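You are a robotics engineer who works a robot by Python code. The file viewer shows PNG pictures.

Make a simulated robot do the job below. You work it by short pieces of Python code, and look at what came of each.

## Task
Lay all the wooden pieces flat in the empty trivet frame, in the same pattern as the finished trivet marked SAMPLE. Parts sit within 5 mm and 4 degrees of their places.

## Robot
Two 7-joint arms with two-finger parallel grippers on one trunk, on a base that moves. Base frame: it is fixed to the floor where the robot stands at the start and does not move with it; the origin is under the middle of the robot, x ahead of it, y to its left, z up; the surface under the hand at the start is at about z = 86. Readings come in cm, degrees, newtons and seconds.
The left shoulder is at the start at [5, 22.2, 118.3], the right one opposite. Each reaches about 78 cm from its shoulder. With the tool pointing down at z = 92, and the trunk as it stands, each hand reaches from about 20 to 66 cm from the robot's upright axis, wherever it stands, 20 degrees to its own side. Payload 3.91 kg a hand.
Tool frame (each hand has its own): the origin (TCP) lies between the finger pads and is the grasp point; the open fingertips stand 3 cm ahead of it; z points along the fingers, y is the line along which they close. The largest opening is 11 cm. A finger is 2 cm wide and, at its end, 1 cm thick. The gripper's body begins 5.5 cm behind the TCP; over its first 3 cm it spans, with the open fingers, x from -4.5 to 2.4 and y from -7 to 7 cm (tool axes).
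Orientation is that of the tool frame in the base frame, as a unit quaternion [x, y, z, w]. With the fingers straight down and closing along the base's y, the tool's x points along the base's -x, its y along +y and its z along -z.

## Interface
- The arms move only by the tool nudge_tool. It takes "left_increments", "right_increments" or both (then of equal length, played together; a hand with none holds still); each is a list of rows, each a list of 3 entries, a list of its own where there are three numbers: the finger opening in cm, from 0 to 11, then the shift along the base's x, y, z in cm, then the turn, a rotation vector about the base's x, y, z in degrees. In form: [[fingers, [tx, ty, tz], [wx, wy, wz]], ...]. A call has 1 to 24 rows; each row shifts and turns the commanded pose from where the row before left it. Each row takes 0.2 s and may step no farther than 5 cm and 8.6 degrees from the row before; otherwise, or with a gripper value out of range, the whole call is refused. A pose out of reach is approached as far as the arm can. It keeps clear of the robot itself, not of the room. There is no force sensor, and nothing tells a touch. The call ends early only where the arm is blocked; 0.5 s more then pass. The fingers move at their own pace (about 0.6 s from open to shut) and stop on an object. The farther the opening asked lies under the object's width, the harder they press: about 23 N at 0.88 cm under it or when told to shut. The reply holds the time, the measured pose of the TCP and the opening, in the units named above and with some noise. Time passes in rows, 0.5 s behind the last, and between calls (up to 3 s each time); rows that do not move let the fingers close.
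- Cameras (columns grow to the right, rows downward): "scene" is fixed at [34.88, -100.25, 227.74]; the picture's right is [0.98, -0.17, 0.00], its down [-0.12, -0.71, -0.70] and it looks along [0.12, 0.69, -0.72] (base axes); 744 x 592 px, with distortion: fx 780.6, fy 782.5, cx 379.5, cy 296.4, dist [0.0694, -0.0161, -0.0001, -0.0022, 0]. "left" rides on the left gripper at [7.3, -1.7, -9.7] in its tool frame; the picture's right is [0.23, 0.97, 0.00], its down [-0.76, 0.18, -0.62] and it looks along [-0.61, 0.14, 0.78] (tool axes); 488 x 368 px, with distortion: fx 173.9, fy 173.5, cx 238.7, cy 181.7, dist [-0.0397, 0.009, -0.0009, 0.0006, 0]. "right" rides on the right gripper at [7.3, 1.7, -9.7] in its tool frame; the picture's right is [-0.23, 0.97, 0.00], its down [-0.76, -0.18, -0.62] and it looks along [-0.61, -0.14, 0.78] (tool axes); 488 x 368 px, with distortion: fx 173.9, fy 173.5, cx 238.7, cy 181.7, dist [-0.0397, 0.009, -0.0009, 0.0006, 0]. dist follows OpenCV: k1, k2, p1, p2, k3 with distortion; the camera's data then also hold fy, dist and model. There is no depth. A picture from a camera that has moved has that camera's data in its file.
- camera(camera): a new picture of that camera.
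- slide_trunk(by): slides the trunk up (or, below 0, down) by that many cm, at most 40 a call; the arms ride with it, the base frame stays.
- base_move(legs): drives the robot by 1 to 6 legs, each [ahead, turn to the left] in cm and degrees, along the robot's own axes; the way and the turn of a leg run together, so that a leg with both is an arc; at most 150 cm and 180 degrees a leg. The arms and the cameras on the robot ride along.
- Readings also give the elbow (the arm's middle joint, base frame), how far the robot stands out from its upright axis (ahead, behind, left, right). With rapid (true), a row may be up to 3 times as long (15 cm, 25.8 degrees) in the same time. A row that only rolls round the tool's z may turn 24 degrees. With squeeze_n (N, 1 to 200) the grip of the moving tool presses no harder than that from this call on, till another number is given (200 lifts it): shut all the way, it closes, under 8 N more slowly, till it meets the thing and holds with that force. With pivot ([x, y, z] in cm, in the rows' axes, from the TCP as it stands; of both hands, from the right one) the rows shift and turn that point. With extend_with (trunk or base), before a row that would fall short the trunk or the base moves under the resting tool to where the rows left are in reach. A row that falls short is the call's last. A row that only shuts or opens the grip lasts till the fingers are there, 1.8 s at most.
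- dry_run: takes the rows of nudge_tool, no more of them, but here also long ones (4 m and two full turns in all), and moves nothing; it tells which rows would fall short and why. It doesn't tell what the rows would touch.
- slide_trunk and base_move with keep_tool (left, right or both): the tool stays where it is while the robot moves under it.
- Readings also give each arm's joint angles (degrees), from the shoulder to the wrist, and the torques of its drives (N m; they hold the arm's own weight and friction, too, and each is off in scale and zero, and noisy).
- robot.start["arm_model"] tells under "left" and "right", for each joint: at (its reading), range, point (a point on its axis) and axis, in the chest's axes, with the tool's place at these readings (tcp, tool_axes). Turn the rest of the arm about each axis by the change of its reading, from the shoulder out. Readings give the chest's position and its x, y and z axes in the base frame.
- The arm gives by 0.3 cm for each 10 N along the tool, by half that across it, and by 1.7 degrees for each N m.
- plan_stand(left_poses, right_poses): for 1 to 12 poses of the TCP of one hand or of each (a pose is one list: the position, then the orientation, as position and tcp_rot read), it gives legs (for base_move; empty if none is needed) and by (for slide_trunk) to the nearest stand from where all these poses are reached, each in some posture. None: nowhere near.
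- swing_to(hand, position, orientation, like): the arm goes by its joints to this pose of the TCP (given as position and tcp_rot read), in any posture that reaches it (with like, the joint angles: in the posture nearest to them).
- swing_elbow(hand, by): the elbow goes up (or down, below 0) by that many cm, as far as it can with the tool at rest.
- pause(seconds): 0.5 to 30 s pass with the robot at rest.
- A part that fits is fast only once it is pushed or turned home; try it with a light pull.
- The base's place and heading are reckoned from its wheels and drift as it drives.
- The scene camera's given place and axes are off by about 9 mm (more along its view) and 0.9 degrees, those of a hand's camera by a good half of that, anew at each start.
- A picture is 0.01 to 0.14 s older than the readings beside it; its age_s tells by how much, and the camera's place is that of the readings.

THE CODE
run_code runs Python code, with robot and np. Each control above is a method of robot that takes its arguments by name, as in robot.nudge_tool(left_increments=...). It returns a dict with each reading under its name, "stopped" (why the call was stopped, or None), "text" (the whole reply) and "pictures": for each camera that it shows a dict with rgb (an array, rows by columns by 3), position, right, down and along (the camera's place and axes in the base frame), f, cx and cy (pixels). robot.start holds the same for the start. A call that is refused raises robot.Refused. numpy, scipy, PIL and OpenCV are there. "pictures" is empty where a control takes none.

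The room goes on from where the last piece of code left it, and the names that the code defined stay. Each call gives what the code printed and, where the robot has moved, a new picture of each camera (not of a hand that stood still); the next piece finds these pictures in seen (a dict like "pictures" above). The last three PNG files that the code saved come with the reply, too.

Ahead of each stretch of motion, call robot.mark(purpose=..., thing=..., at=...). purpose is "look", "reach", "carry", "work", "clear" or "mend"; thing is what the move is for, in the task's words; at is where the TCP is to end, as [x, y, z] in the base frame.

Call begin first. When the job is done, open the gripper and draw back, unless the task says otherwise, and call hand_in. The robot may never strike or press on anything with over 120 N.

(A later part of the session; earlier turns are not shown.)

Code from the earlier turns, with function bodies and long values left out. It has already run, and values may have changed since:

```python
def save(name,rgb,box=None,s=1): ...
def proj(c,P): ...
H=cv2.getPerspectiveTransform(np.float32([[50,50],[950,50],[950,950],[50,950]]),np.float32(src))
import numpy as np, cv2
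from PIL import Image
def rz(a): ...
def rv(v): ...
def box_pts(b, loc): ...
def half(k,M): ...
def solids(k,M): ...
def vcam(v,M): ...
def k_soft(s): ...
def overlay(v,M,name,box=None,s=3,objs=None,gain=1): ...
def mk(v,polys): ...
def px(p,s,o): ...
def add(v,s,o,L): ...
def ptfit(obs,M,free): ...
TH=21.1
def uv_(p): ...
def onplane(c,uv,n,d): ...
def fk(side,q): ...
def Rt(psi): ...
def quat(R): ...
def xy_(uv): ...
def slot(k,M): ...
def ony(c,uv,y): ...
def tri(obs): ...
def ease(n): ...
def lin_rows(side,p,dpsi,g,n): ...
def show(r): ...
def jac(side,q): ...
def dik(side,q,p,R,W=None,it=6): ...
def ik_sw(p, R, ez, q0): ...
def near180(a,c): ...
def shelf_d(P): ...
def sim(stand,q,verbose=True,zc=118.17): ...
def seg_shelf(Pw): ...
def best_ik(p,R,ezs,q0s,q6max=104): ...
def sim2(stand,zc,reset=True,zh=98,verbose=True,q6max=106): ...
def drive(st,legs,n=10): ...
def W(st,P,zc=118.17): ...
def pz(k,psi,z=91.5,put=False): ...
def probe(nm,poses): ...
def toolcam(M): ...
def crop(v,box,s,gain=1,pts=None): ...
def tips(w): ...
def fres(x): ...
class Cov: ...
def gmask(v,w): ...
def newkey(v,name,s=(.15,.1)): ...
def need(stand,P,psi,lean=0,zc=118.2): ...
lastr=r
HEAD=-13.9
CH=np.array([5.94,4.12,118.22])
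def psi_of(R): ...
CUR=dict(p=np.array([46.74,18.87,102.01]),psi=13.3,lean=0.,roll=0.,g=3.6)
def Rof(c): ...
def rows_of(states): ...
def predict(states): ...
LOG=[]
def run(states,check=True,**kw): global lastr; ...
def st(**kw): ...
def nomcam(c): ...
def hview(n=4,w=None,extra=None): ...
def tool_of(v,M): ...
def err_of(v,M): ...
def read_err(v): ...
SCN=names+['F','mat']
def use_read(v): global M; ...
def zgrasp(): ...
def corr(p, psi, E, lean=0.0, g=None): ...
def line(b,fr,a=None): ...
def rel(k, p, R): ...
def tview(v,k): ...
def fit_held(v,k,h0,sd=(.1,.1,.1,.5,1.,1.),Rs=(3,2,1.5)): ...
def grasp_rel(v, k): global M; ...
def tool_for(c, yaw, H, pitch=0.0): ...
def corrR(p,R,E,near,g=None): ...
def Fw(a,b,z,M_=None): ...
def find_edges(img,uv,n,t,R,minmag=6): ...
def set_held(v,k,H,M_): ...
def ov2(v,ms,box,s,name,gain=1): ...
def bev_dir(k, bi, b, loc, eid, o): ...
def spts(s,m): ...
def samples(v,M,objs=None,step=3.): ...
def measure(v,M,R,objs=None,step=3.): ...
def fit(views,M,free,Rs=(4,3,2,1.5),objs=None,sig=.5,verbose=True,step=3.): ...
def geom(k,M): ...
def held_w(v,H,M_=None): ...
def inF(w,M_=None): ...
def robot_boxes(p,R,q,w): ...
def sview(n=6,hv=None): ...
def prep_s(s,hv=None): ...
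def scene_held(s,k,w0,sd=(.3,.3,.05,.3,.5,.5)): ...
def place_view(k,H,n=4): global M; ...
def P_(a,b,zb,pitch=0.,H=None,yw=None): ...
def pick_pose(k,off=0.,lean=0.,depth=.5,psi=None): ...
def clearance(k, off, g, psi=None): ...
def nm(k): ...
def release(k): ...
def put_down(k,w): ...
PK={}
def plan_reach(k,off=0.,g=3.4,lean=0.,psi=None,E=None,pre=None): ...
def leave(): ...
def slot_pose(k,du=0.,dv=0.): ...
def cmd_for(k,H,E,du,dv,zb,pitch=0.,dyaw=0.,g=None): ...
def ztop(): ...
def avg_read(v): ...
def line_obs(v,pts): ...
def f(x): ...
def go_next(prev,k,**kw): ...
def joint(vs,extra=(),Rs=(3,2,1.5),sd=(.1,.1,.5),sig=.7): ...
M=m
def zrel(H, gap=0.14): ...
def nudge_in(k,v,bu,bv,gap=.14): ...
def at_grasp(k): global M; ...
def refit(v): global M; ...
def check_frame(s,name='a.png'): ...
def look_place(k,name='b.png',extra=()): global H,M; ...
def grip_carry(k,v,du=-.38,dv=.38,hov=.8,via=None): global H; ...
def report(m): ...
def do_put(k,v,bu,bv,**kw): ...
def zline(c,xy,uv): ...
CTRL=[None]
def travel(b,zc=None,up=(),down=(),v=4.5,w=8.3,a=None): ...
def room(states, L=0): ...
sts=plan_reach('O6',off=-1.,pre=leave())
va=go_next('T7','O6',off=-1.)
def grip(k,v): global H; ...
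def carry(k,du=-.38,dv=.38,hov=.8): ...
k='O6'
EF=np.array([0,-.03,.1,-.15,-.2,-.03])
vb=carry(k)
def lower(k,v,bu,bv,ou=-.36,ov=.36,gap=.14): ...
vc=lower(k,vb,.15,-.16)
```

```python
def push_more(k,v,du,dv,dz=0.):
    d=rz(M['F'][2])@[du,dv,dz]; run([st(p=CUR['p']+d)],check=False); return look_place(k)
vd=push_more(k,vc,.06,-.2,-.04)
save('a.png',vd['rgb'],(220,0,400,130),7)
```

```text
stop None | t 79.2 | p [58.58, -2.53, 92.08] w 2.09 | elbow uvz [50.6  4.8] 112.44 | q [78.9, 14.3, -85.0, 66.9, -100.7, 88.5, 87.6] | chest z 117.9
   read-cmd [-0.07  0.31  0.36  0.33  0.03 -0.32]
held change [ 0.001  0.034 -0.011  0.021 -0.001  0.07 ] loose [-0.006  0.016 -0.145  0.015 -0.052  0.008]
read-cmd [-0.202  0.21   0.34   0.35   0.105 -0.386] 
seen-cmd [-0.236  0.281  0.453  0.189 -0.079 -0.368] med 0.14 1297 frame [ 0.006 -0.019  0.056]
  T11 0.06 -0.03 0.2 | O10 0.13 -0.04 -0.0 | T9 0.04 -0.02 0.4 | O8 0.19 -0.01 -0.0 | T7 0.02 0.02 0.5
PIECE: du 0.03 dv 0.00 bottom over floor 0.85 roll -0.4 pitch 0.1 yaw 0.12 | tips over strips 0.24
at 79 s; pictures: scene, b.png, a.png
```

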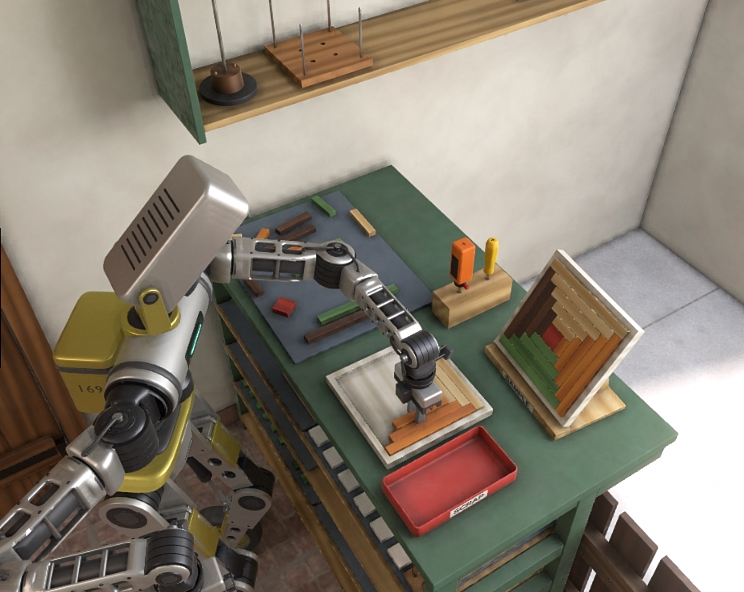

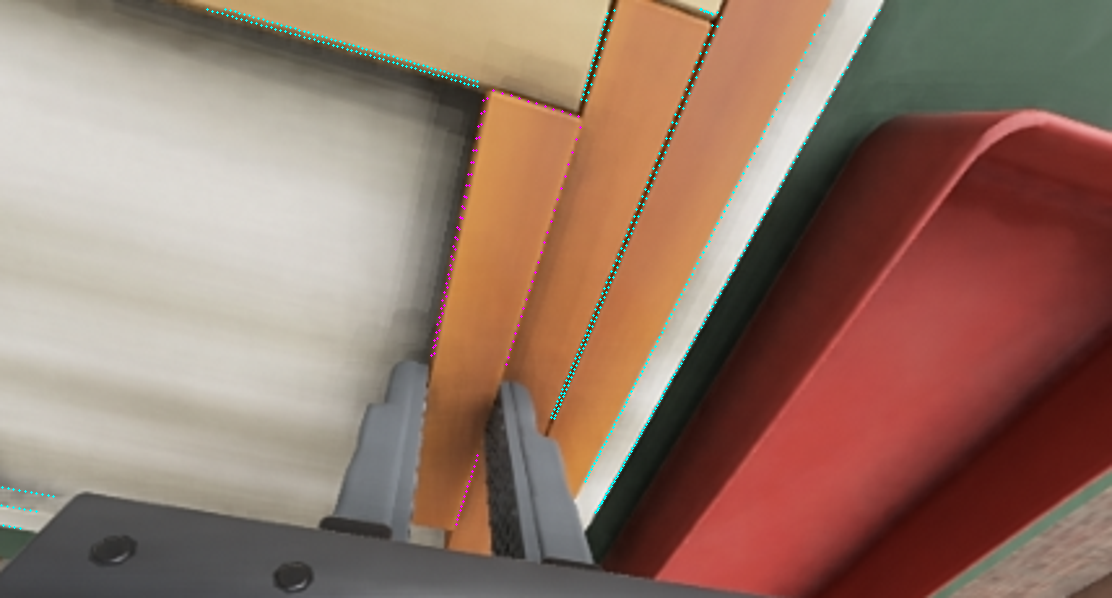

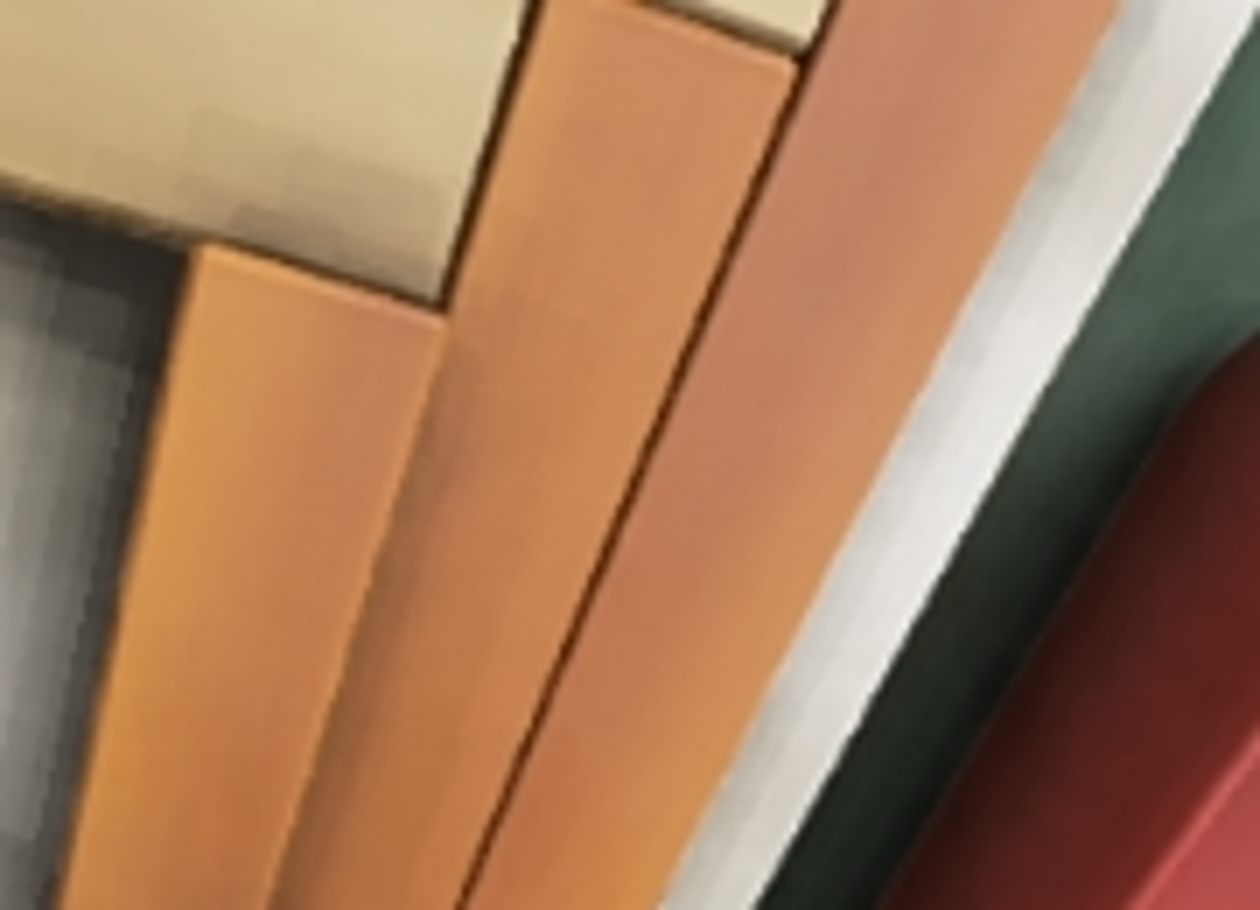

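```python
def greg(q):
    # gravity regressor: point masses at elbow, wrist, and tool, and one in each link's middle
    tcp,R,J,ps=jac('left',q); ax=J[3:].T; cols=[]
    for P,n in((ps[3],3),(ps[5],5),(tcp,7)):
        cols.append([np.cross(ax[i],P-ps[i])[2]/100*9.81 if i<n else 0 for i in range(7)])
    return np.array(cols).T
Q=np.array([r['left_joint angles'] for c,r,e in LOG]); TQ=np.array([r['left_joint torques'] for c,r,e in LOG])
SGN=np.array([1,1,1,1,1,1,1.])
for i,(c,r,e) in enumerate(LOG): print(i,'g %.1f'%c['g'],uv_(c['p']).round(0),round(c['p'][2],1),TQ[i],'grav',(greg(Q[i])@[1.2,1.2,.6]).round(1))
```

```text
0 g 3.4 [63. 23.] 96.0 [ 5.59  2.74  5.27  0.28 -0.1   0.02 -0.04] grav [ 5.1  1.9  5.6  0.   0.   0.  -0. ]
1 g 3.4 [64. 23.] 90.8 [ 5.8   4.75  4.99  0.5  -0.07  0.03 -0.08] grav [ 5.3  2.6  5.4  0.1 -0.  -0.   0. ]
2 g 1.2 [64. 23.] 90.6 [ 5.74  4.11  4.96  0.21 -0.04  0.11 -0.07] grav [ 5.3  2.7  5.4  0.1 -0.  -0.   0. ]
3 g 1.2 [ 66. -17.] 94.4 [17.04  0.36  3.87  0.33  0.04  0.02 -0.12] grav [12.9  0.1  4.3  0.5 -0.   0.   0. ]
4 g 1.2 [ 66. -17.] 92.3 [17.05  1.35  3.7   0.72 -0.04  0.07 -0.04] grav [13.   0.   4.   0.4 -0.   0.   0. ]
5 g 1.2 [ 67. -17.] 91.3 [14.97  2.24  2.76 -0.8  -0.58  0.26 -0.17] grav [12.9  0.1  4.1  0.5  0.   0.   0. ]
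6 g 3.0 [ 67. -17.] 91.3 [16.45  1.43  3.31  1.   -0.11 -0.05 -0.15] grav [13.   0.1  4.1  0.5 -0.   0.   0. ]
7 g 3.4 [46. 36.] 90.7 [-3.3   3.64  4.11  0.57  0.07  0.03 -0.1 ] grav [-1.   2.   4.4  0.3  0.  -0.  -0. ]
8 g 1.2 [46. 36.] 90.7 [-3.11  3.26  3.86  0.22 -0.1  -0.02 -0.02] grav [-1.   2.   4.4  0.3  0.  -0.  -0. ]
9 g 1.2 [ 56. -27.] 93.5 [17.08  0.92  3.7   0.86 -0.14  0.   -0.05] grav [12.6 -0.4  4.1  0.7 -0.  -0.  -0. ]
10 g 1.2 [ 57. -27.] 92.2 [17.57  0.69  3.31 -0.32 -0.61 -0.08 -0.15] grav [12.8 -0.5  3.8  0.7  0.   0.   0. ]
11 g 1.2 [ 57. -28.] 91.4 [17.4   1.44  2.94 -0.44 -0.91 -0.42 -0.22] grav [12.8 -0.5  3.7  0.7 -0.   0.  -0. ]
12 g 2.9 [ 57. -28.] 91.4 [16.75  0.54  3.07  0.27 -0.01  0.02 -0.11] grav [12.8 -0.5  3.6  0.7 -0.   0.  -0. ]
13 g 3.4 [60. 54.] 90.8 [ 0.07  3.75  4.21 -1.06 -0.06  0.01 -0.09] grav [ 0.5  2.1  4.5 -1.3 -0.  -0.  -0. ]
14 g 1.2 [60. 54.] 90.8 [-0.61  2.97  4.12 -1.26  0.04  0.03 -0.03] grav [ 0.5  2.1  4.5 -1.3 -0.  -0.  -0. ]
15 g 1.2 [ 64. -18.] 93.6 [16.66  1.36  4.04  0.88 -0.13 -0.03  0.  ] grav [12.7  0.   4.5  0.6  0.  -0.  -0. ]
16 g 1.2 [ 65. -18.] 92.0 [17.12  0.46  3.93  0.28 -0.1  -0.07 -0.1 ] grav [12.8  0.   4.4  0.6  0.   0.   0. ]
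17 g 1.2 [ 65. -18.] 91.9 [16.73  0.38  4.14  0.   -0.15 -0.53 -0.02] grav [12.8  0.   4.3  0.6 -0.  -0.  -0. ]
18 g 2.9 [ 65. -18.] 91.9 [15.98  0.57  3.41  0.93 -0.05 -0.06 -0.01] grav [12.8  0.   4.3  0.6  0.  -0.  -0. ]
19 g 3.4 [71. 33.] 90.8 [ 6.29  5.27  4.47 -0.38  0.01  0.01 -0.1 ] grav [ 5.7  3.8  5.  -0.5 -0.  -0.   0. ]
20 g 1.2 [71. 33.] 91.0 [ 6.89  5.9   4.78 -0.57  0.03  0.11 -0.1 ] grav [ 5.7  3.7  5.  -0.4 -0.  -0.   0. ]
21 g 1.2 [ 56. -25.] 93.7 [17.16  0.01  4.07  0.94 -0.09  0.15 -0.03] grav [12.4 -0.4  4.6  0.9  0.   0.   0. ]
22 g 1.2 [ 57. -26.] 91.9 [17.69 -0.06  3.72  0.32 -0.37 -0.79 -0.17] grav [12.5 -0.5  4.3  0.9  0.   0.   0. ]
23 g 2.9 [ 57. -26.] 91.9 [16.1   0.08  3.21  0.5  -0.15  0.07 -0.12] grav [12.5 -0.5  4.3  0.9  0.   0.   0. ]
24 g 3.3 [48. 17.] 90.9 [ 3.24  4.44  3.47  1.01 -0.13  0.02 -0.06] grav [ 3.2  2.4  4.   1.1 -0.   0.  -0. ]
25 g 1.2 [48. 17.] 90.7 [ 2.55  4.07  3.07  1.04  0.08 -0.02 -0.12] grav [ 3.2  2.4  4.   1.1 -0.   0.  -0. ]
26 g 1.2 [ 62. -14.] 93.7 [15.29  1.33  4.88  0.65  0.01 -0.03 -0.14] grav [11.8  0.2  5.3  0.7  0.  -0.  -0. ]
27 g 1.2 [ 63. -15.] 91.9 [16.88  2.44  4.95 -0.13 -1.08 -0.85 -0.06] grav [12.   0.2  5.1  0.7  0.   0.   0. ]
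28 g 2.9 [ 63. -15.] 91.9 [15.56  1.82  4.52  1.04 -0.11 -0.02 -0.04] grav [12.   0.2  5.1  0.7  0.  -0.  -0. ]
29 g 3.4 [75. 14.] 90.9 [12.23  3.68  4.67  0.68 -0.02  0.06 -0.03] grav [ 9.4  2.2  4.9  0.3 -0.   0.   0. ]
30 g 1.2 [74. 14.] 90.9 [11.56  3.68  4.78 -0.08  0.07  0.1  -0.14] grav [ 9.3  2.3  5.   0.3 -0.   0.   0. ]
31 g 1.2 [ 53. -23.] 93.6 [16.24 -0.04  4.59  0.79  0.08  0.19 -0.13] grav [11.7 -0.3  5.2  0.9  0.   0.   0. ]
32 g 1.2 [ 54. -24.] 91.8 [16.31  0.43  4.36 -0.5  -0.75 -0.45  0.02] grav [11.8 -0.4  5.   0.9  0.   0.  -0. ]
33 g 1.2 [ 54. -24.] 91.7 [15.47 -0.21  5.23  0.65 -0.58 -1.28  0.22] grav [11.9 -0.4  5.   0.9  0.   0.  -0. ]
at 79 s; pictures: none, as the robot has not moved
```

```python
def force(r=None):
    r=r or lastr; q=r['left_joint angles']; tcp,R,J,ps=jac('left',q); P=tcp+R[:,2]*3.6; ax=J[3:].T
    A=np.array([np.cross(ax[i],P-ps[i])[:2]/100 for i in(4,5)]); f=np.linalg.solve(A,np.array(r['left_joint torques'][4:6])-[-.05,.03])
    return (rz(HEAD-M['F'][2])[:2,:2]@f).round(1)
print([ (i,force(LOG[i][1])) for i in(5,10,11,16,17,22,27,31,32,33)])
w=held_w(vd,H); put_down(k,w)
def Dof(s): 
    wr=s['p']-19*Rof(s)[:,2]; sh=CH+rz(HEAD)@[5,22.22,0]; return round(float(np.linalg.norm(wr-sh)),1)
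EM=np.array([.1,.05,.05,-.1,0,-.05])
for off,lean in((2,0),(2.5,0),(2.5,5),(2.5,-5)):
    sts=plan_reach('T5',off=off,lean=lean,pre=leave()); print(off,lean,[Dof(s) for s in sts[-4:]],predict(sts),room(sts),len(sts))
sts=plan_reach('T5',off=2.5,pre=leave()); print(robot.dry_run(left_increments=rows_of(sts))['text'])
```

```text
[(5, array([1.6, 2. ])), (10, array([2.5, 0.2])), (11, array([ 4.2, -0.9])), (16, array([ 0.4, -0.3])), (17, array([ 1.4, -2.1])), (22, array([ 2.1, -3.3])), (27, array([ 5.5, -2.4])), (31, array([-0.6,  0.7])), (32, array([ 3.2, -2. ])), (33, array([ 2.6, -5.7]))]
T5 finger clearance [(6.05, 'G8'), (8.77, 'G4')]
2 0 [55.8, 57.1, 57.3, 57.4] {'q': array([ 72.,  71., -83.,  32., -85.,  80., -95.]), 'margin': array([89., 37., 62., 30., 63., 24., 77.]), 'shelf': np.float64(12.7)} [ 4.3  9.4 13.7 19. ] 21
T5 finger clearance [(6.02, 'G8'), (9.26, 'G4')]
2.5 0 [55.6, 57.0, 57.1, 57.2] {'q': array([ 72.,  72., -83.,  34., -85.,  80., -94.]), 'margin': array([89., 37., 62., 32., 63., 24., 78.]), 'shelf': np.float64(12.7)} [ 4.3  9.4 13.7 19.5] 21
T5 finger clearance [(6.02, 'G8'), (9.26, 'G4')]
2.5 5 [56.2, 57.7, 57.9, 58.0] {'q': array([  72.,   70.,  -82.,   26.,  -80.,   81., -101.]), 'margin': array([89., 37., 62., 24., 63., 25., 71.]), 'shelf': np.float64(12.6)} [ 4.6  9.9 14.  18.2] 21
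T5 finger clearance [(6.02, 'G8'), (9.26, 'G4')]
2.5 -5 [55.1, 56.3, 56.5, 56.6] {'q': array([ 73.,  72., -84.,  39., -90.,  80., -89.]), 'margin': array([89., 37., 62., 37., 63., 24., 83.]), 'shelf': np.float64(12.8)} [ 3.8  8.9 13.4 20.2] 21
T5 finger clearance [(6.02, 'G8'), (9.26, 'G4')]
every row is in reach
at 79 s; pictures: scene
```

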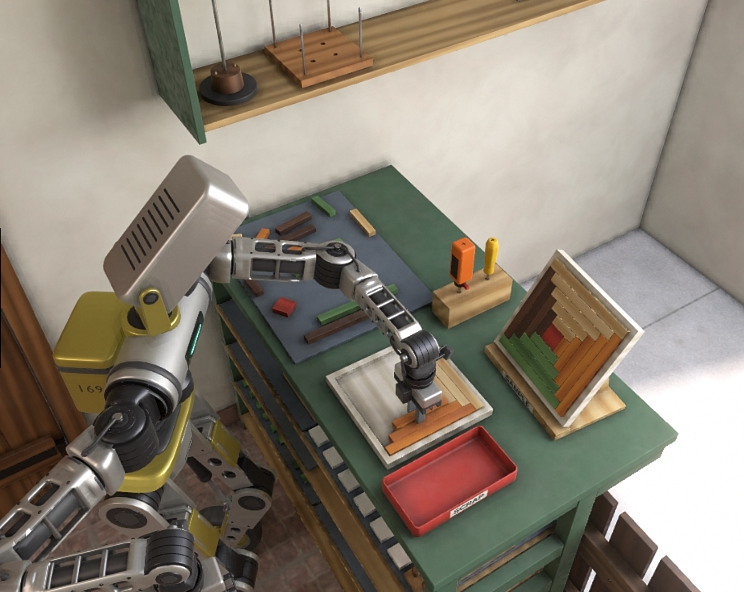

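```python
_show=show
def show(r):
    print('stop',r['stopped'],'t',r['clock'],'w',r['left_width'],'elbow',uv_(np.array(r['left_elbow'])).round(0),r['left_elbow'][2],'q',r['left_joint angles'],'chest',r['chest position'][2],'FORCE uv',force(r))
CTRL[0]=None
va=go_next('O6','T5',off=2.,g=3.6)
```

```text
T5 finger clearance [(5.95, 'G8'), (8.75, 'G4')]
21 {'q': array([ 72.,  71., -83.,  32., -85.,  80., -95.]), 'margin': array([89., 37., 62., 30., 63., 24., 77.]), 'shelf': np.float64(12.7)}
stop None t 79.7 w 2.98 elbow [51.  5.] 112.44 q [78.8, 14.4, -84.9, 67.1, -100.9, 87.8, 88.1] chest 117.82 FORCE uv [ 0.4 -0.1]
   read-cmd [ 0.07  0.04  0.27 -0.31 -0.33 -0.08]
stop None t 84.2 w 3.56 elbow [49. 33.] 114.87 q [73.4, 71.0, -85.4, 31.2, -83.4, 79.5, -96.2] chest 117.86 FORCE uv [ 0.3 -0.5]
   read-cmd [ 0.01  0.17  0.03  0.02 -0.22 -0.1 ]
read-cmd [ 0.003  0.152 -0.002  0.052 -0.201 -0.025] seen-cmd [-0.008  0.086 -0.031 -0.084 -0.125 -0.02 ] 
| to grasp (tool axes) [ 0.067 -0.093 -0.001] [-0.123 -0.029  0.03 ]
scene: frame moved [ 0.004 -0.006  0.003]
  T11 0.05 -0.00 0.3 | O10 0.18 -0.02 0.4 | T9 -0.02 -0.02 0.3 | O8 0.17 0.04 -0.2 | T7 -0.01 0.02 0.4 | O6 0.06 0.13 -0.6
at 84 s; pictures: scene, left, a.png
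```

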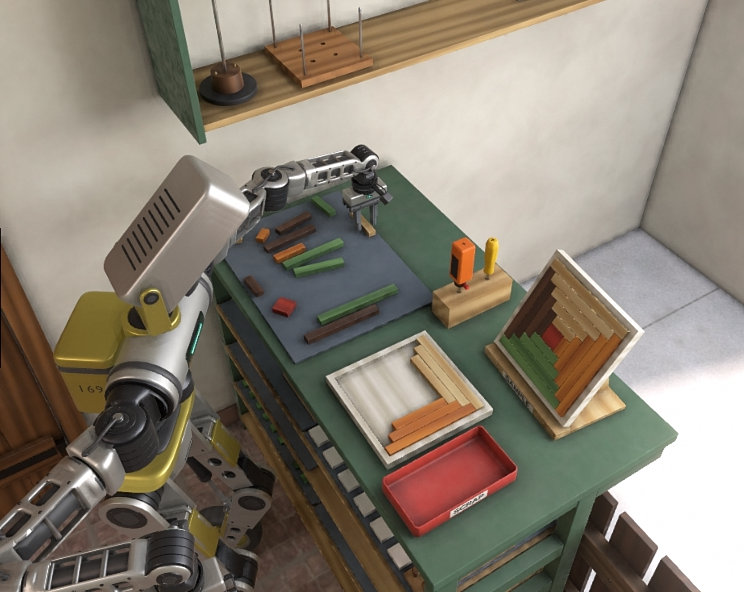

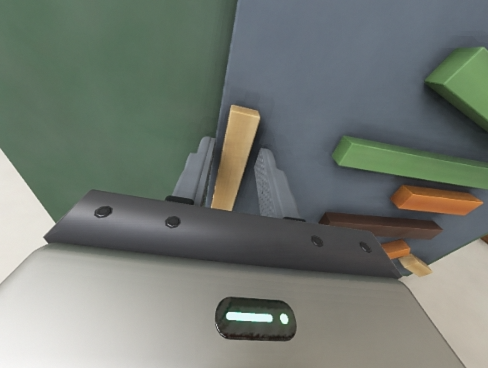

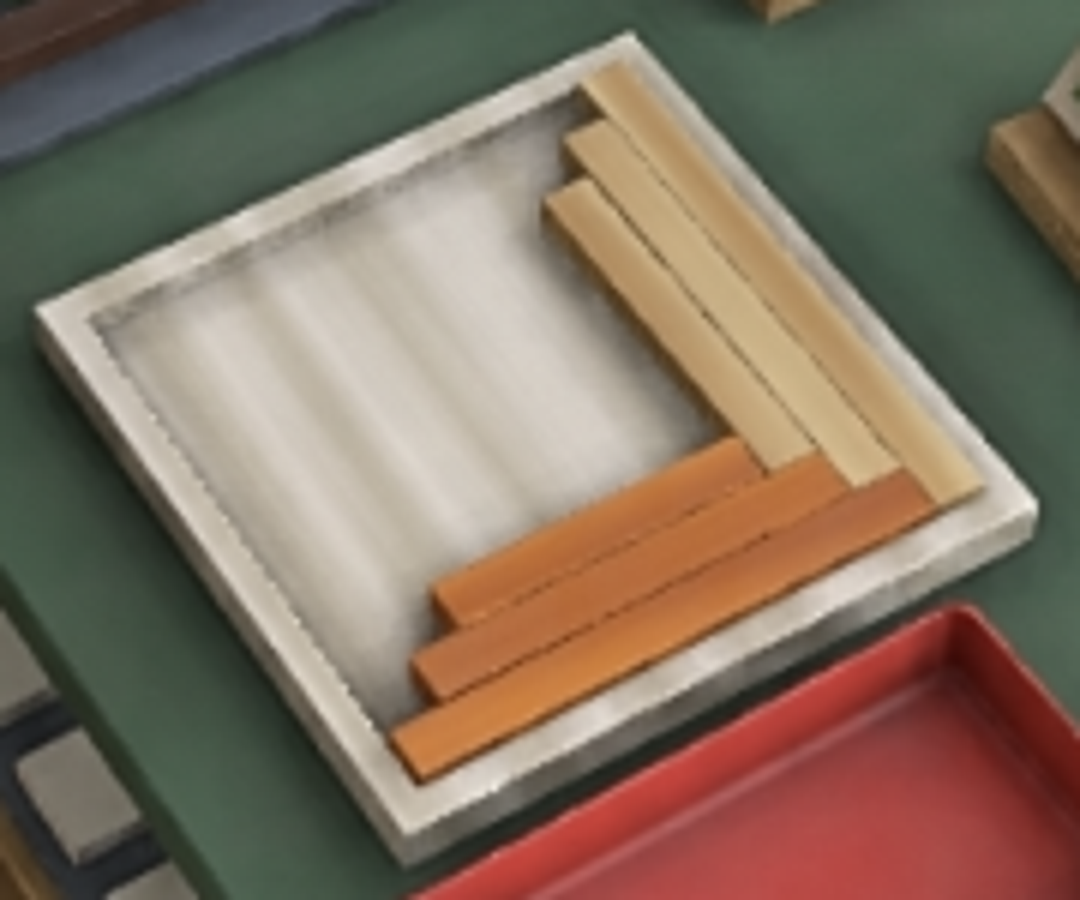

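```python
def do_put(k,v,bu,bv,**kw):
    grip(k,v); vb=carry(k); CTRL[0]=None
    assert np.abs(vb['dev'][:2]-[-.38,.38]).max()<.5 and fit.med<.3 and abs(vb['slip'][4])<1.2 and abs(vb['slip'][2])<.25
    return lower(k,vb,bu,bv,**kw)
k='T5'; EF=np.array([.05,0,.2,-.2,-.2,-.03])
vc=do_put(k,va,.14,-.12)
```

```text
stop None t 84.7 w 2.11 elbow [49. 33.] 114.69 q [73.4, 71.3, -85.4, 32.0, -83.4, 79.4, -95.7] chest 117.86 FORCE uv [-0.4 -0.3]
   read-cmd [ 0.13 -0.   -0.03  0.02 -0.22 -0.1 ]
in tool [-2.052 -0.009  3.218 -0.166  0.023  0.461] depth 0.56
room [ 6.1  5.6 11.9 16. ]
pred {'q': array([ 82.,  24., -87.,  68., -96.,  87., -10.]), 'margin': array([87., 47., 60., 31., 68., 26., 77.]), 'shelf': np.float64(12.6)}
stop None t 88.7 w 2.11 elbow [52.  9.] 113.71 q [80.5, 23.6, -84.5, 67.8, -98.7, 88.3, -10.5] chest 118.27 FORCE uv [ 0.2 -0.1]
   read-cmd [-0.01 -0.04  0.06 -0.19 -0.37  0.08]
held change [-0.    -0.003  0.002 -0.004 -0.036 -0.348] loose [-0.056 -0.019  0.149 -0.007 -0.548  0.267]
read-cmd [-0.042 -0.081  0.066 -0.201 -0.363  0.036] 
seen-cmd [-0.133 -0.113  0.211 -0.149 -0.63   0.215] med 0.17 2461 frame [0.01  0.015 0.018]
  T11 0.05 -0.05 0.1 | O10 -0.05 -0.07 0.1 | T9 0.01 -0.04 0.2 | O8 0.14 -0.00 -0.3 | T7 -0.03 -0.02 0.4 | O6 -0.04 0.01 -0.2
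PIECE: du -0.59 dv 0.32 bottom over floor 2.36 roll -0.4 pitch 0.1 yaw 0.57 | tips over strips 1.80
drop 0.7
pred {'q': array([ 79.,  21., -85.,  63., -99.,  87., -14.]), 'margin': array([ 90.,  44.,  62.,  61.,  65.,  27., 158.]), 'shelf': np.float64(27.4)}
stop None t 89.7 w 2.11 elbow [52.  8.] 113.27 q [79.3, 21.7, -85.0, 63.0, -98.9, 87.1, -13.6] chest 118.23 FORCE uv [ 4.  -3.1]
   read-cmd [-0.17  0.11  0.14  0.12  0.33  0.23]
held change [ 0.001 -0.01   0.003 -0.005 -0.001 -0.04 ] loose [-0.009 -0.009  0.044  0.008  0.026  0.013]
read-cmd [-0.234  0.145  0.176  0.144  0.309  0.183] 
seen-cmd [-0.351  0.066  0.272  0.192 -0.14   0.315] med 0.18 2304 frame [ 0.004  0.005 -0.001]
  T11 0.05 -0.05 0.0 | O10 -0.05 -0.07 0.0 | T9 0.02 -0.05 0.1 | O8 0.13 -0.07 0.1 | T7 -0.02 -0.06 0.4 | O6 -0.08 0.01 -0.1
PIECE: du 0.06 dv 0.10 bottom over floor 0.79 roll 0.1 pitch -0.3 yaw -0.04 | tips over strips 0.22
at 90 s; pictures: scene, left, b.png
```

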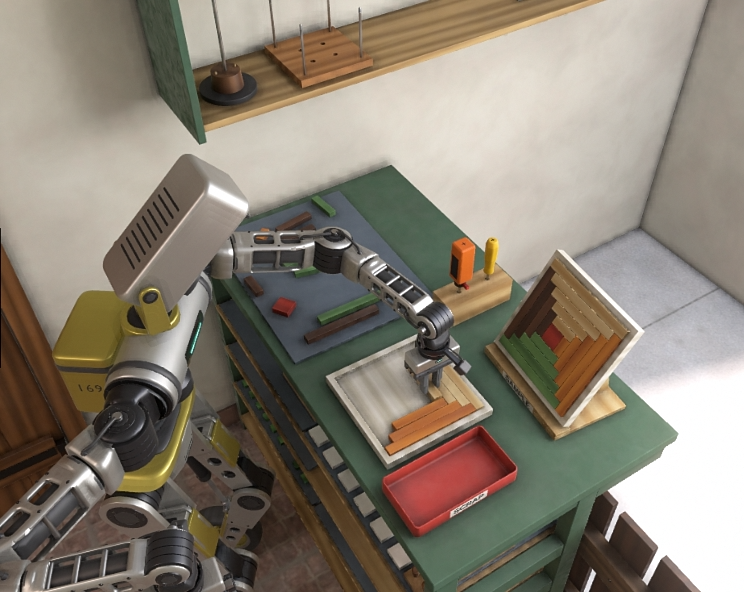

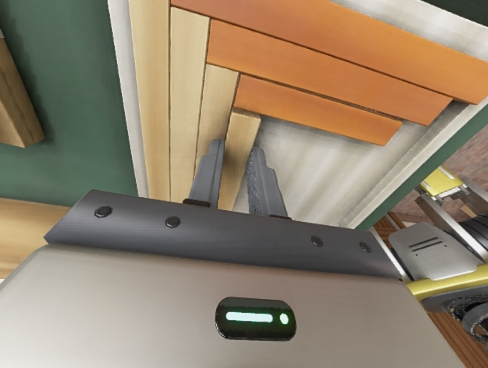

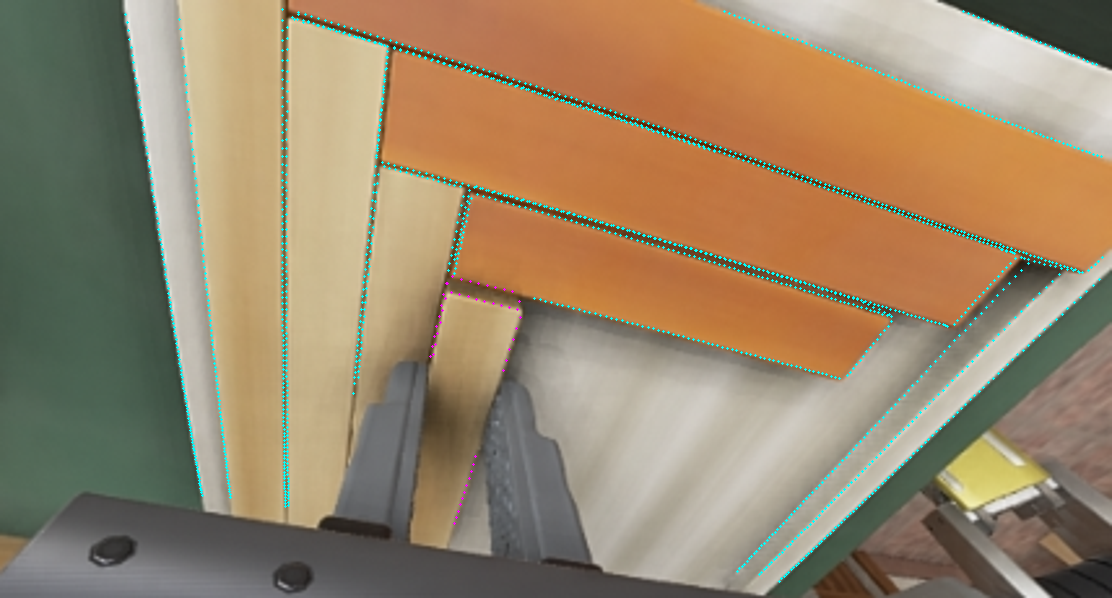

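```python
put_down(k,held_w(vc,H))
def pick_pose(k,off=0.,lean=0.,depth=.5,psi=None):
    y=near180(M[k][2]-TH,135)+TH if psi is None else psi
    R=Rt(y)@rv([0,lean,0]); tip=np.r_[M[k][:2]-off*np.array([np.cos(np.radians(y)),np.sin(np.radians(y))]),M['zmat'][0]+M['dim'][2]-depth-abs(np.sin(np.radians(lean)))*.5]
    return tip-3*R[:,2]+SIDE.get(k,0)*R[:,1],R,y
SIDE={}
def plan_reach(k,off=0.,g=3.4,lean=0.,psi=None,E=None,pre=None,above=.08):
    p,R,y=pick_pose(k,off,lean,psi=psi); print(k,'finger clearance',clearance(k,off,g,psi))
    tg=corrR(p+[0,0,above],R,EM if E is None else E,y,g=g); PK[k]=dict(off=off,lean=lean,psi=y,g=g)
    return (pre or [])+travel(tg,zc=94.5,down=(1.5,.7) if above<.5 else (1.1,),a=pre[-1] if pre else None)
def descend(k,v):
    E=err_of(v,M); p,R,y=pick_pose(k,PK[k]['off'],PK[k]['lean'],psi=PK[k]['psi']); tg=corrR(p,R,E,y)
    a=dict(tg,p=tg['p']+[0,0,.75]); run([a,tg],check=False); return at_grasp(k)
for sd in(0,-.15,-.25): SIDE['O4']=sd; print(sd,clearance('O4',0,3.2))
SIDE['O4']=-.12; EM=np.array([.03,.02,.08,-.1,0,-.05])
va=go_next('T5','O4',g=3.2,above=1.1)
```

```text
0 [(0.03, 'G8'), (1.2, 'B7')]
-0.15 [(0.18, 'G8'), (1.05, 'B7')]
-0.25 [(0.28, 'G8'), (0.95, 'B7')]
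O4 finger clearance [(0.15, 'G8'), (1.08, 'B7')]
18 {'q': array([ 71., 121., -96., 107., -87.,  66.,  24.]), 'margin': array([ 89.,  25.,  51.,  24.,  65.,  25., 142.]), 'shelf': np.float64(8.3)}
stop None t 90.2 w 2.99 elbow [52.  8.] 113.21 q [79.3, 21.7, -85.1, 63.0, -99.3, 86.6, -13.4] chest 118.25 FORCE uv [-0.4 -1.1]
   read-cmd [ 0.05  0.05  0.1   0.08 -0.34  0.23]
stop None t 94.1 w 3.17 elbow [28. 46.] 121.89 q [73.1, 121.9, -95.9, 107.2, -87.4, 67.9, 23.0] chest 118.03 FORCE uv [0.2 0.3]
   read-cmd [-0.31  0.19  0.3   0.06 -0.2  -0.05]
read-cmd [-0.343  0.262  0.324  0.11  -0.155 -0.169] seen-cmd [-0.304  0.25   0.242  0.058 -0.281 -0.136] 
| to grasp (tool axes) [0.201 0.351 1.263] [-0.026 -0.321 -0.086]
scene: frame moved [-0.009 -0.023 -0.007]
  T11 0.04 -0.01 0.4 | O10 0.03 -0.00 0.3 | T9 0.01 -0.03 0.1 | O8 0.14 -0.09 0.1 | T7 -0.09 -0.02 0.6 | O6 0.02 0.16 -0.2 | T5 -0.05 0.09 -0.1
at 94 s; pictures: scene, left, a.png
```

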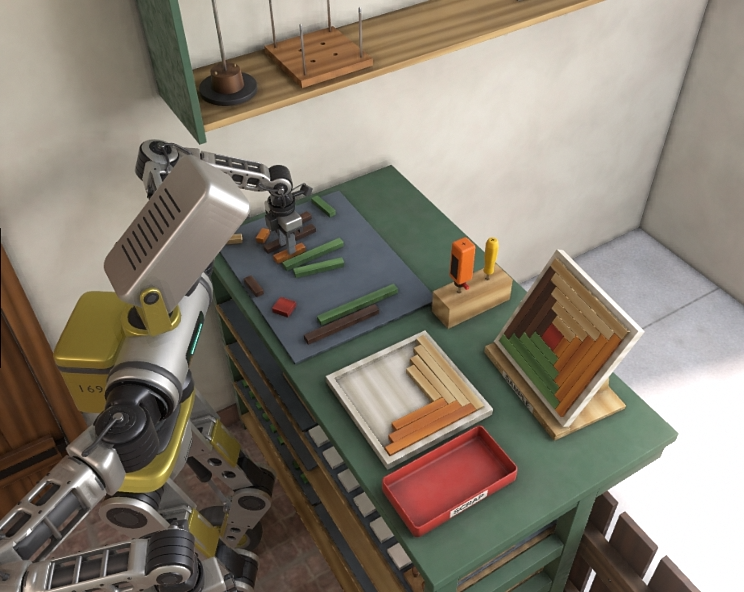

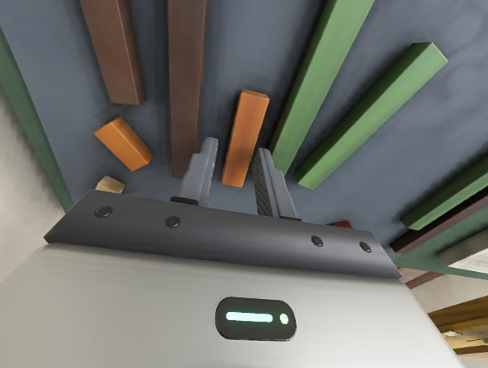

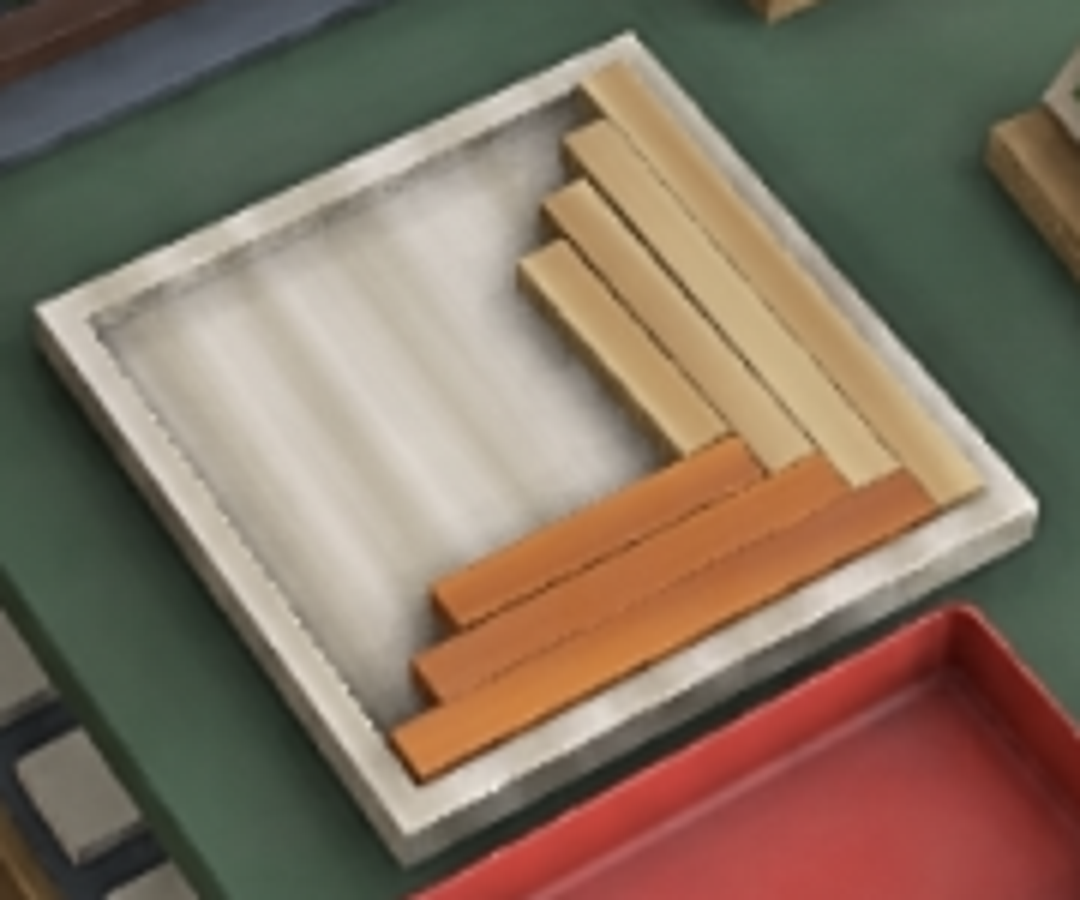

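```python
def rect(v,M_,u0,u1,v0,v1,z,s=50):
    us=u1-(np.arange(int((u1-u0)*s))+.5)/s; vs=v1-(np.arange(int((v1-v0)*s))+.5)/s
    U,V=np.meshgrid(us,vs,indexing='ij'); F=M_['F']; P=np.stack([U,V],-1)@rz(F[2])[:2,:2].T+F[:2]
    uv=proj(vcam(v,M_),np.concatenate([P,np.full(U.shape+(1,),z)],-1)).astype(np.float32)
    return cv2.remap(v['f32'],uv[...,0],uv[...,1],cv2.INTER_CUBIC),us,vs
im,us,vs=rect(vc,M,-13.8,13.8,-13.8,4,ztop()-.02,s=40); Image.fromarray(np.clip(im,0,255).astype(np.uint8)).save('a.png')
import matplotlib; matplotlib.use('Agg'); import matplotlib.pyplot as plt
fig,ax=plt.subplots(2,1,figsize=(14,9))
for a,b in((-7.2,-6.2),(-5.5,-4.5),(-3,-2)):
    im,us,vs=rect(vc,M,4.5,14,a,b,ztop()-.02,s=100); ax[0].plot(us,im.mean((1,2)),label=str(a))
for a,b in((3.5,4.5),(-1,0),(-5,-4)):
    im,us,vs=rect(vc,M,a,b,-14,-4.5,ztop()-.02,s=100); ax[1].plot(vs,im.mean((0,2)),label=str(a))
ax[0].set_xticks(np.arange(5.5,14,1.1)); ax[1].set_xticks(-np.arange(5.5,14,1.1))
for a in ax: a.grid(); a.legend()
plt.tight_layout(); plt.savefig('b.png',dpi=100); plt.close()
```

```text
Traceback (most recent call last):
  File "code65", line 8, in <module>
    import matplotlib; matplotlib.use('Agg'); import matplotlib.pyplot as plt
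    ^^^^^^^^^^^^^^^^^
ModuleNotFoundError: No module named 'matplotlib'
at 94 s; pictures: a.png
```

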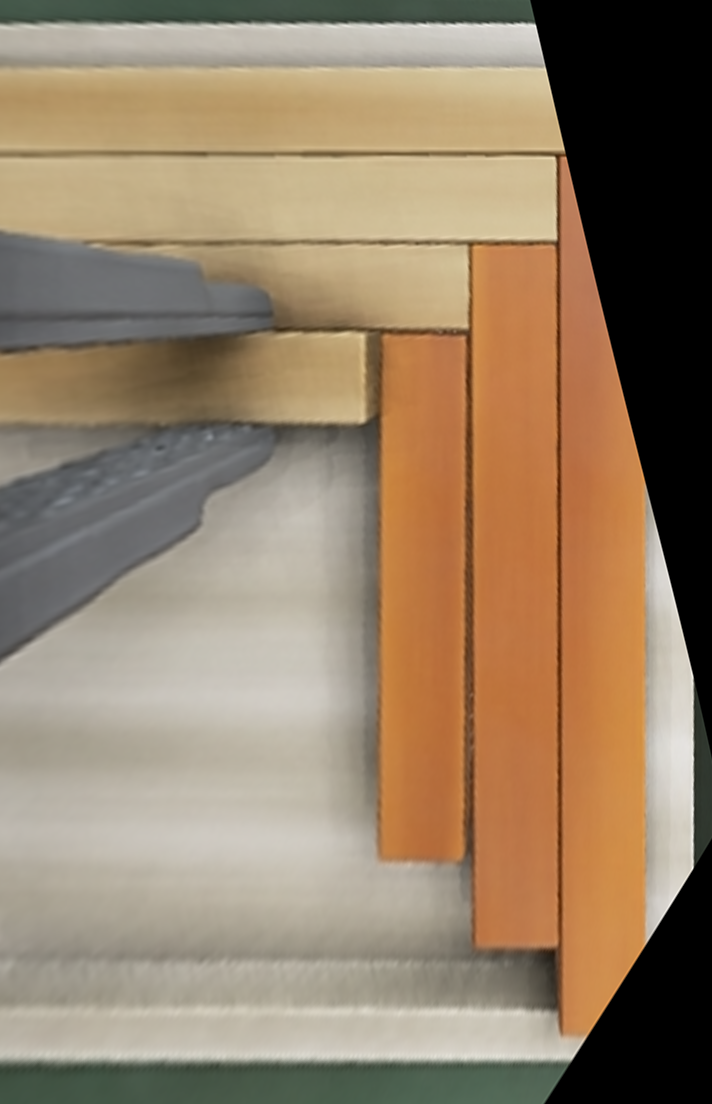

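```python
k='O4'; va2=descend(k,va); print(force())
assert abs(va2['todo'][2])<.3
va2['todo'][1]-=SIDE[k]*.0
v2=grip(k,va2); vb=carry(k)
```

```text
stop None t 94.8 w 3.17 elbow [29. 46.] 121.55 q [72.6, 119.8, -98.1, 106.2, -87.9, 65.6, 24.4] chest 118.03 FORCE uv [0.4 0.1]
   read-cmd [-0.2   0.21  0.02  0.01 -0.06  0.11]
read-cmd [-0.243  0.147 -0.005  0.125 -0.021  0.114] seen-cmd [-0.266  0.1    0.005 -0.023 -0.096  0.167] 
| to grasp (tool axes) [ 0.03  -0.152 -0.237] [-0.003  0.201  0.303]
[0.4 0.1]
stop None t 95.6 w 2.08 elbow [29. 46.] 121.92 q [72.5, 120.0, -97.6, 106.2, -87.7, 66.0, 24.1] chest 118.03 FORCE uv [-0.1 -0.3]
   read-cmd [-0.07  0.06  0.02  0.03 -0.17  0.11]
in tool [-0.009  0.029  3.262  0.024  0.081 -0.283] depth 0.51
room [14.8 15.2 16.2 16.9]
pred {'q': array([  79.,   20.,  -83.,   75., -100.,   90.,   88.]), 'margin': array([90., 26., 50., 20., 64., 23., 80.]), 'shelf': np.float64(8.6)}
stop None t 99.6 w 2.08 elbow [52.  8.] 113.15 q [79.8, 20.6, -84.7, 74.9, -99.8, 89.2, 88.9] chest 118.04 FORCE uv [ 0.2 -0.1]
   read-cmd [ 0.12 -0.07 -0.2  -0.04 -0.37  0.18]
held change [-0.003  0.003 -0.003  0.006 -0.015  0.653] loose [ 0.006  0.    -0.028  0.04   0.092  0.616]
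read-cmd [ 0.035 -0.043 -0.115 -0.044 -0.43   0.188] 
seen-cmd [-0.008 -0.04  -0.031 -0.178 -0.548  0.239] med 0.17 2259 frame [-0.009 -0.024 -0.06 ]
  T11 0.07 -0.02 0.2 | O10 0.12 -0.04 -0.0 | T9 -0.05 -0.06 0.6 | O8 0.12 -0.06 0.1 | T7 0.01 -0.05 0.9 | O6 0.09 0.04 -0.5 | T5 -0.08 0.08 1.9
PIECE: du -0.41 dv 0.37 bottom over floor 2.12 roll 0.1 pitch 0.3 yaw -0.32 | tips over strips 1.60
at 100 s; pictures: scene, left, b.png
```

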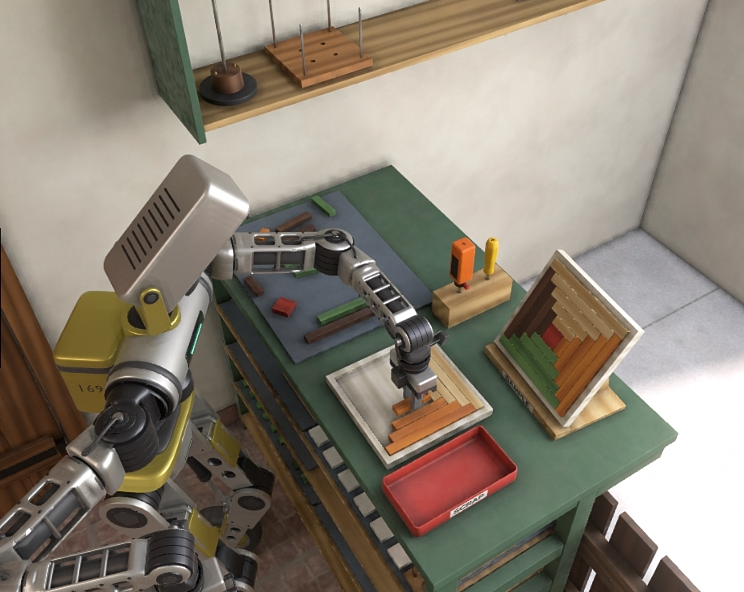

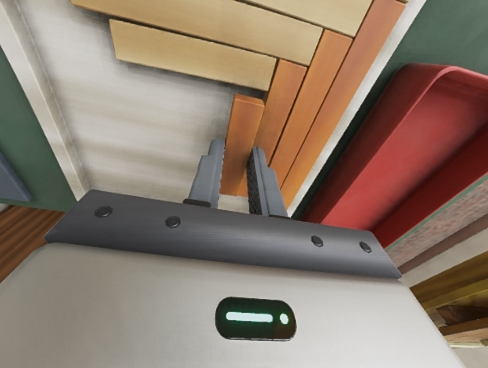

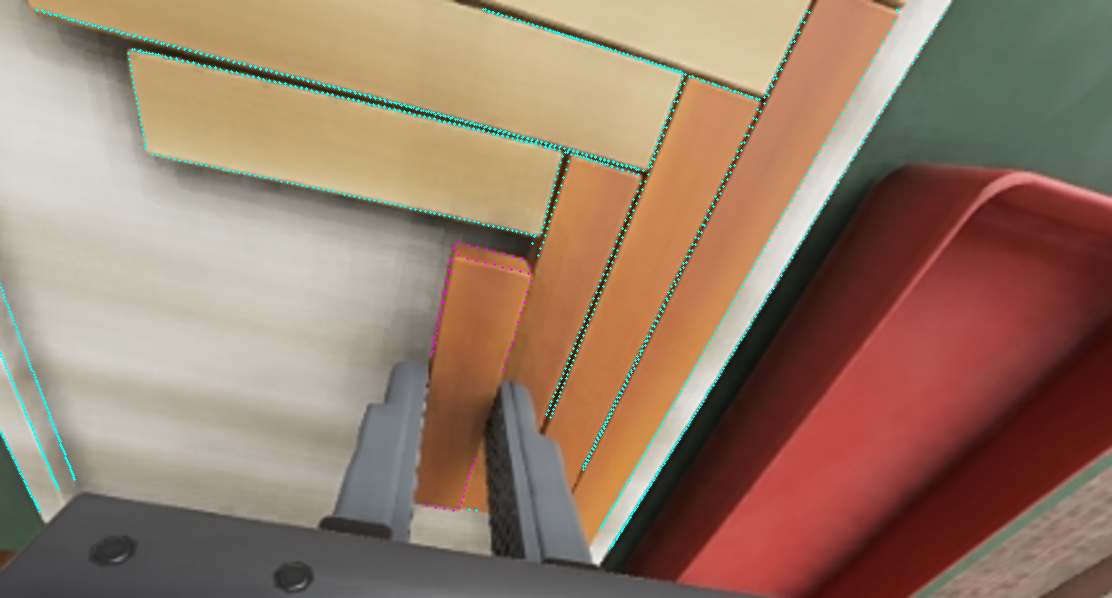

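```python
E=err_of(vb,M); E2=E*[.85,.85,.8,.6,.6,.6]+[-.05,0,.08,0,0,-.08]; zb=zrel(H,.4)
run([cmd_for(k,H,E2,-.36,.38,ztop()+.1),cmd_for(k,H,E2,-.33,.38,zb+.1),cmd_for(k,H,E2,-.25,.1,zb),cmd_for(k,H,E2,-.2,-.25,zb)]); vc=look_place(k)
def rectpic(v,name='a.png',s=36):
    im,us,vs=rect(v,M,-13.8,13.8,-13.8,13.8,ztop()-.02,s=s); Image.fromarray(np.clip(im,0,255).astype(np.uint8)).save(name)
rectpic(vc)
```

```text
pred {'q': array([  79.,   19.,  -85.,   72., -100.,   88.,   88.]), 'margin': array([91., 42., 62., 70., 64., 26., 83.]), 'shelf': np.float64(28.2)}
stop None t 101.0 w 2.08 elbow [51.  7.] 112.73 q [78.8, 19.2, -85.1, 72.1, -100.2, 88.2, 87.7] chest 118.04 FORCE uv [ 1. -3.]
   read-cmd [-0.2   0.25 -0.1   0.08 -0.01 -0.21]
held change [-0.01   0.001 -0.005  0.003 -0.045  0.852] loose [ 0.001  0.018 -0.042  0.026 -0.119  0.442]
read-cmd [-0.28   0.179 -0.033  0.127  0.017 -0.234] 
seen-cmd [-0.249  0.224  0.106 -0.186 -0.299 -0.268] med 0.16 2236 frame [-0.001 -0.007  0.05 ]
  T11 0.07 -0.02 0.1 | O10 0.13 -0.03 -0.0 | T9 -0.05 0.00 0.7 | O8 0.15 -0.00 -0.0 | T7 0.01 0.04 1.1 | O6 0.09 0.02 -0.2 | T5 -0.09 0.20 2.0
PIECE: du -0.30 dv 0.07 bottom over floor 0.97 roll 0.1 pitch -0.1 yaw -0.58 | tips over strips 0.45
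at 101 s; pictures: scene, left, b.png, a.png
```

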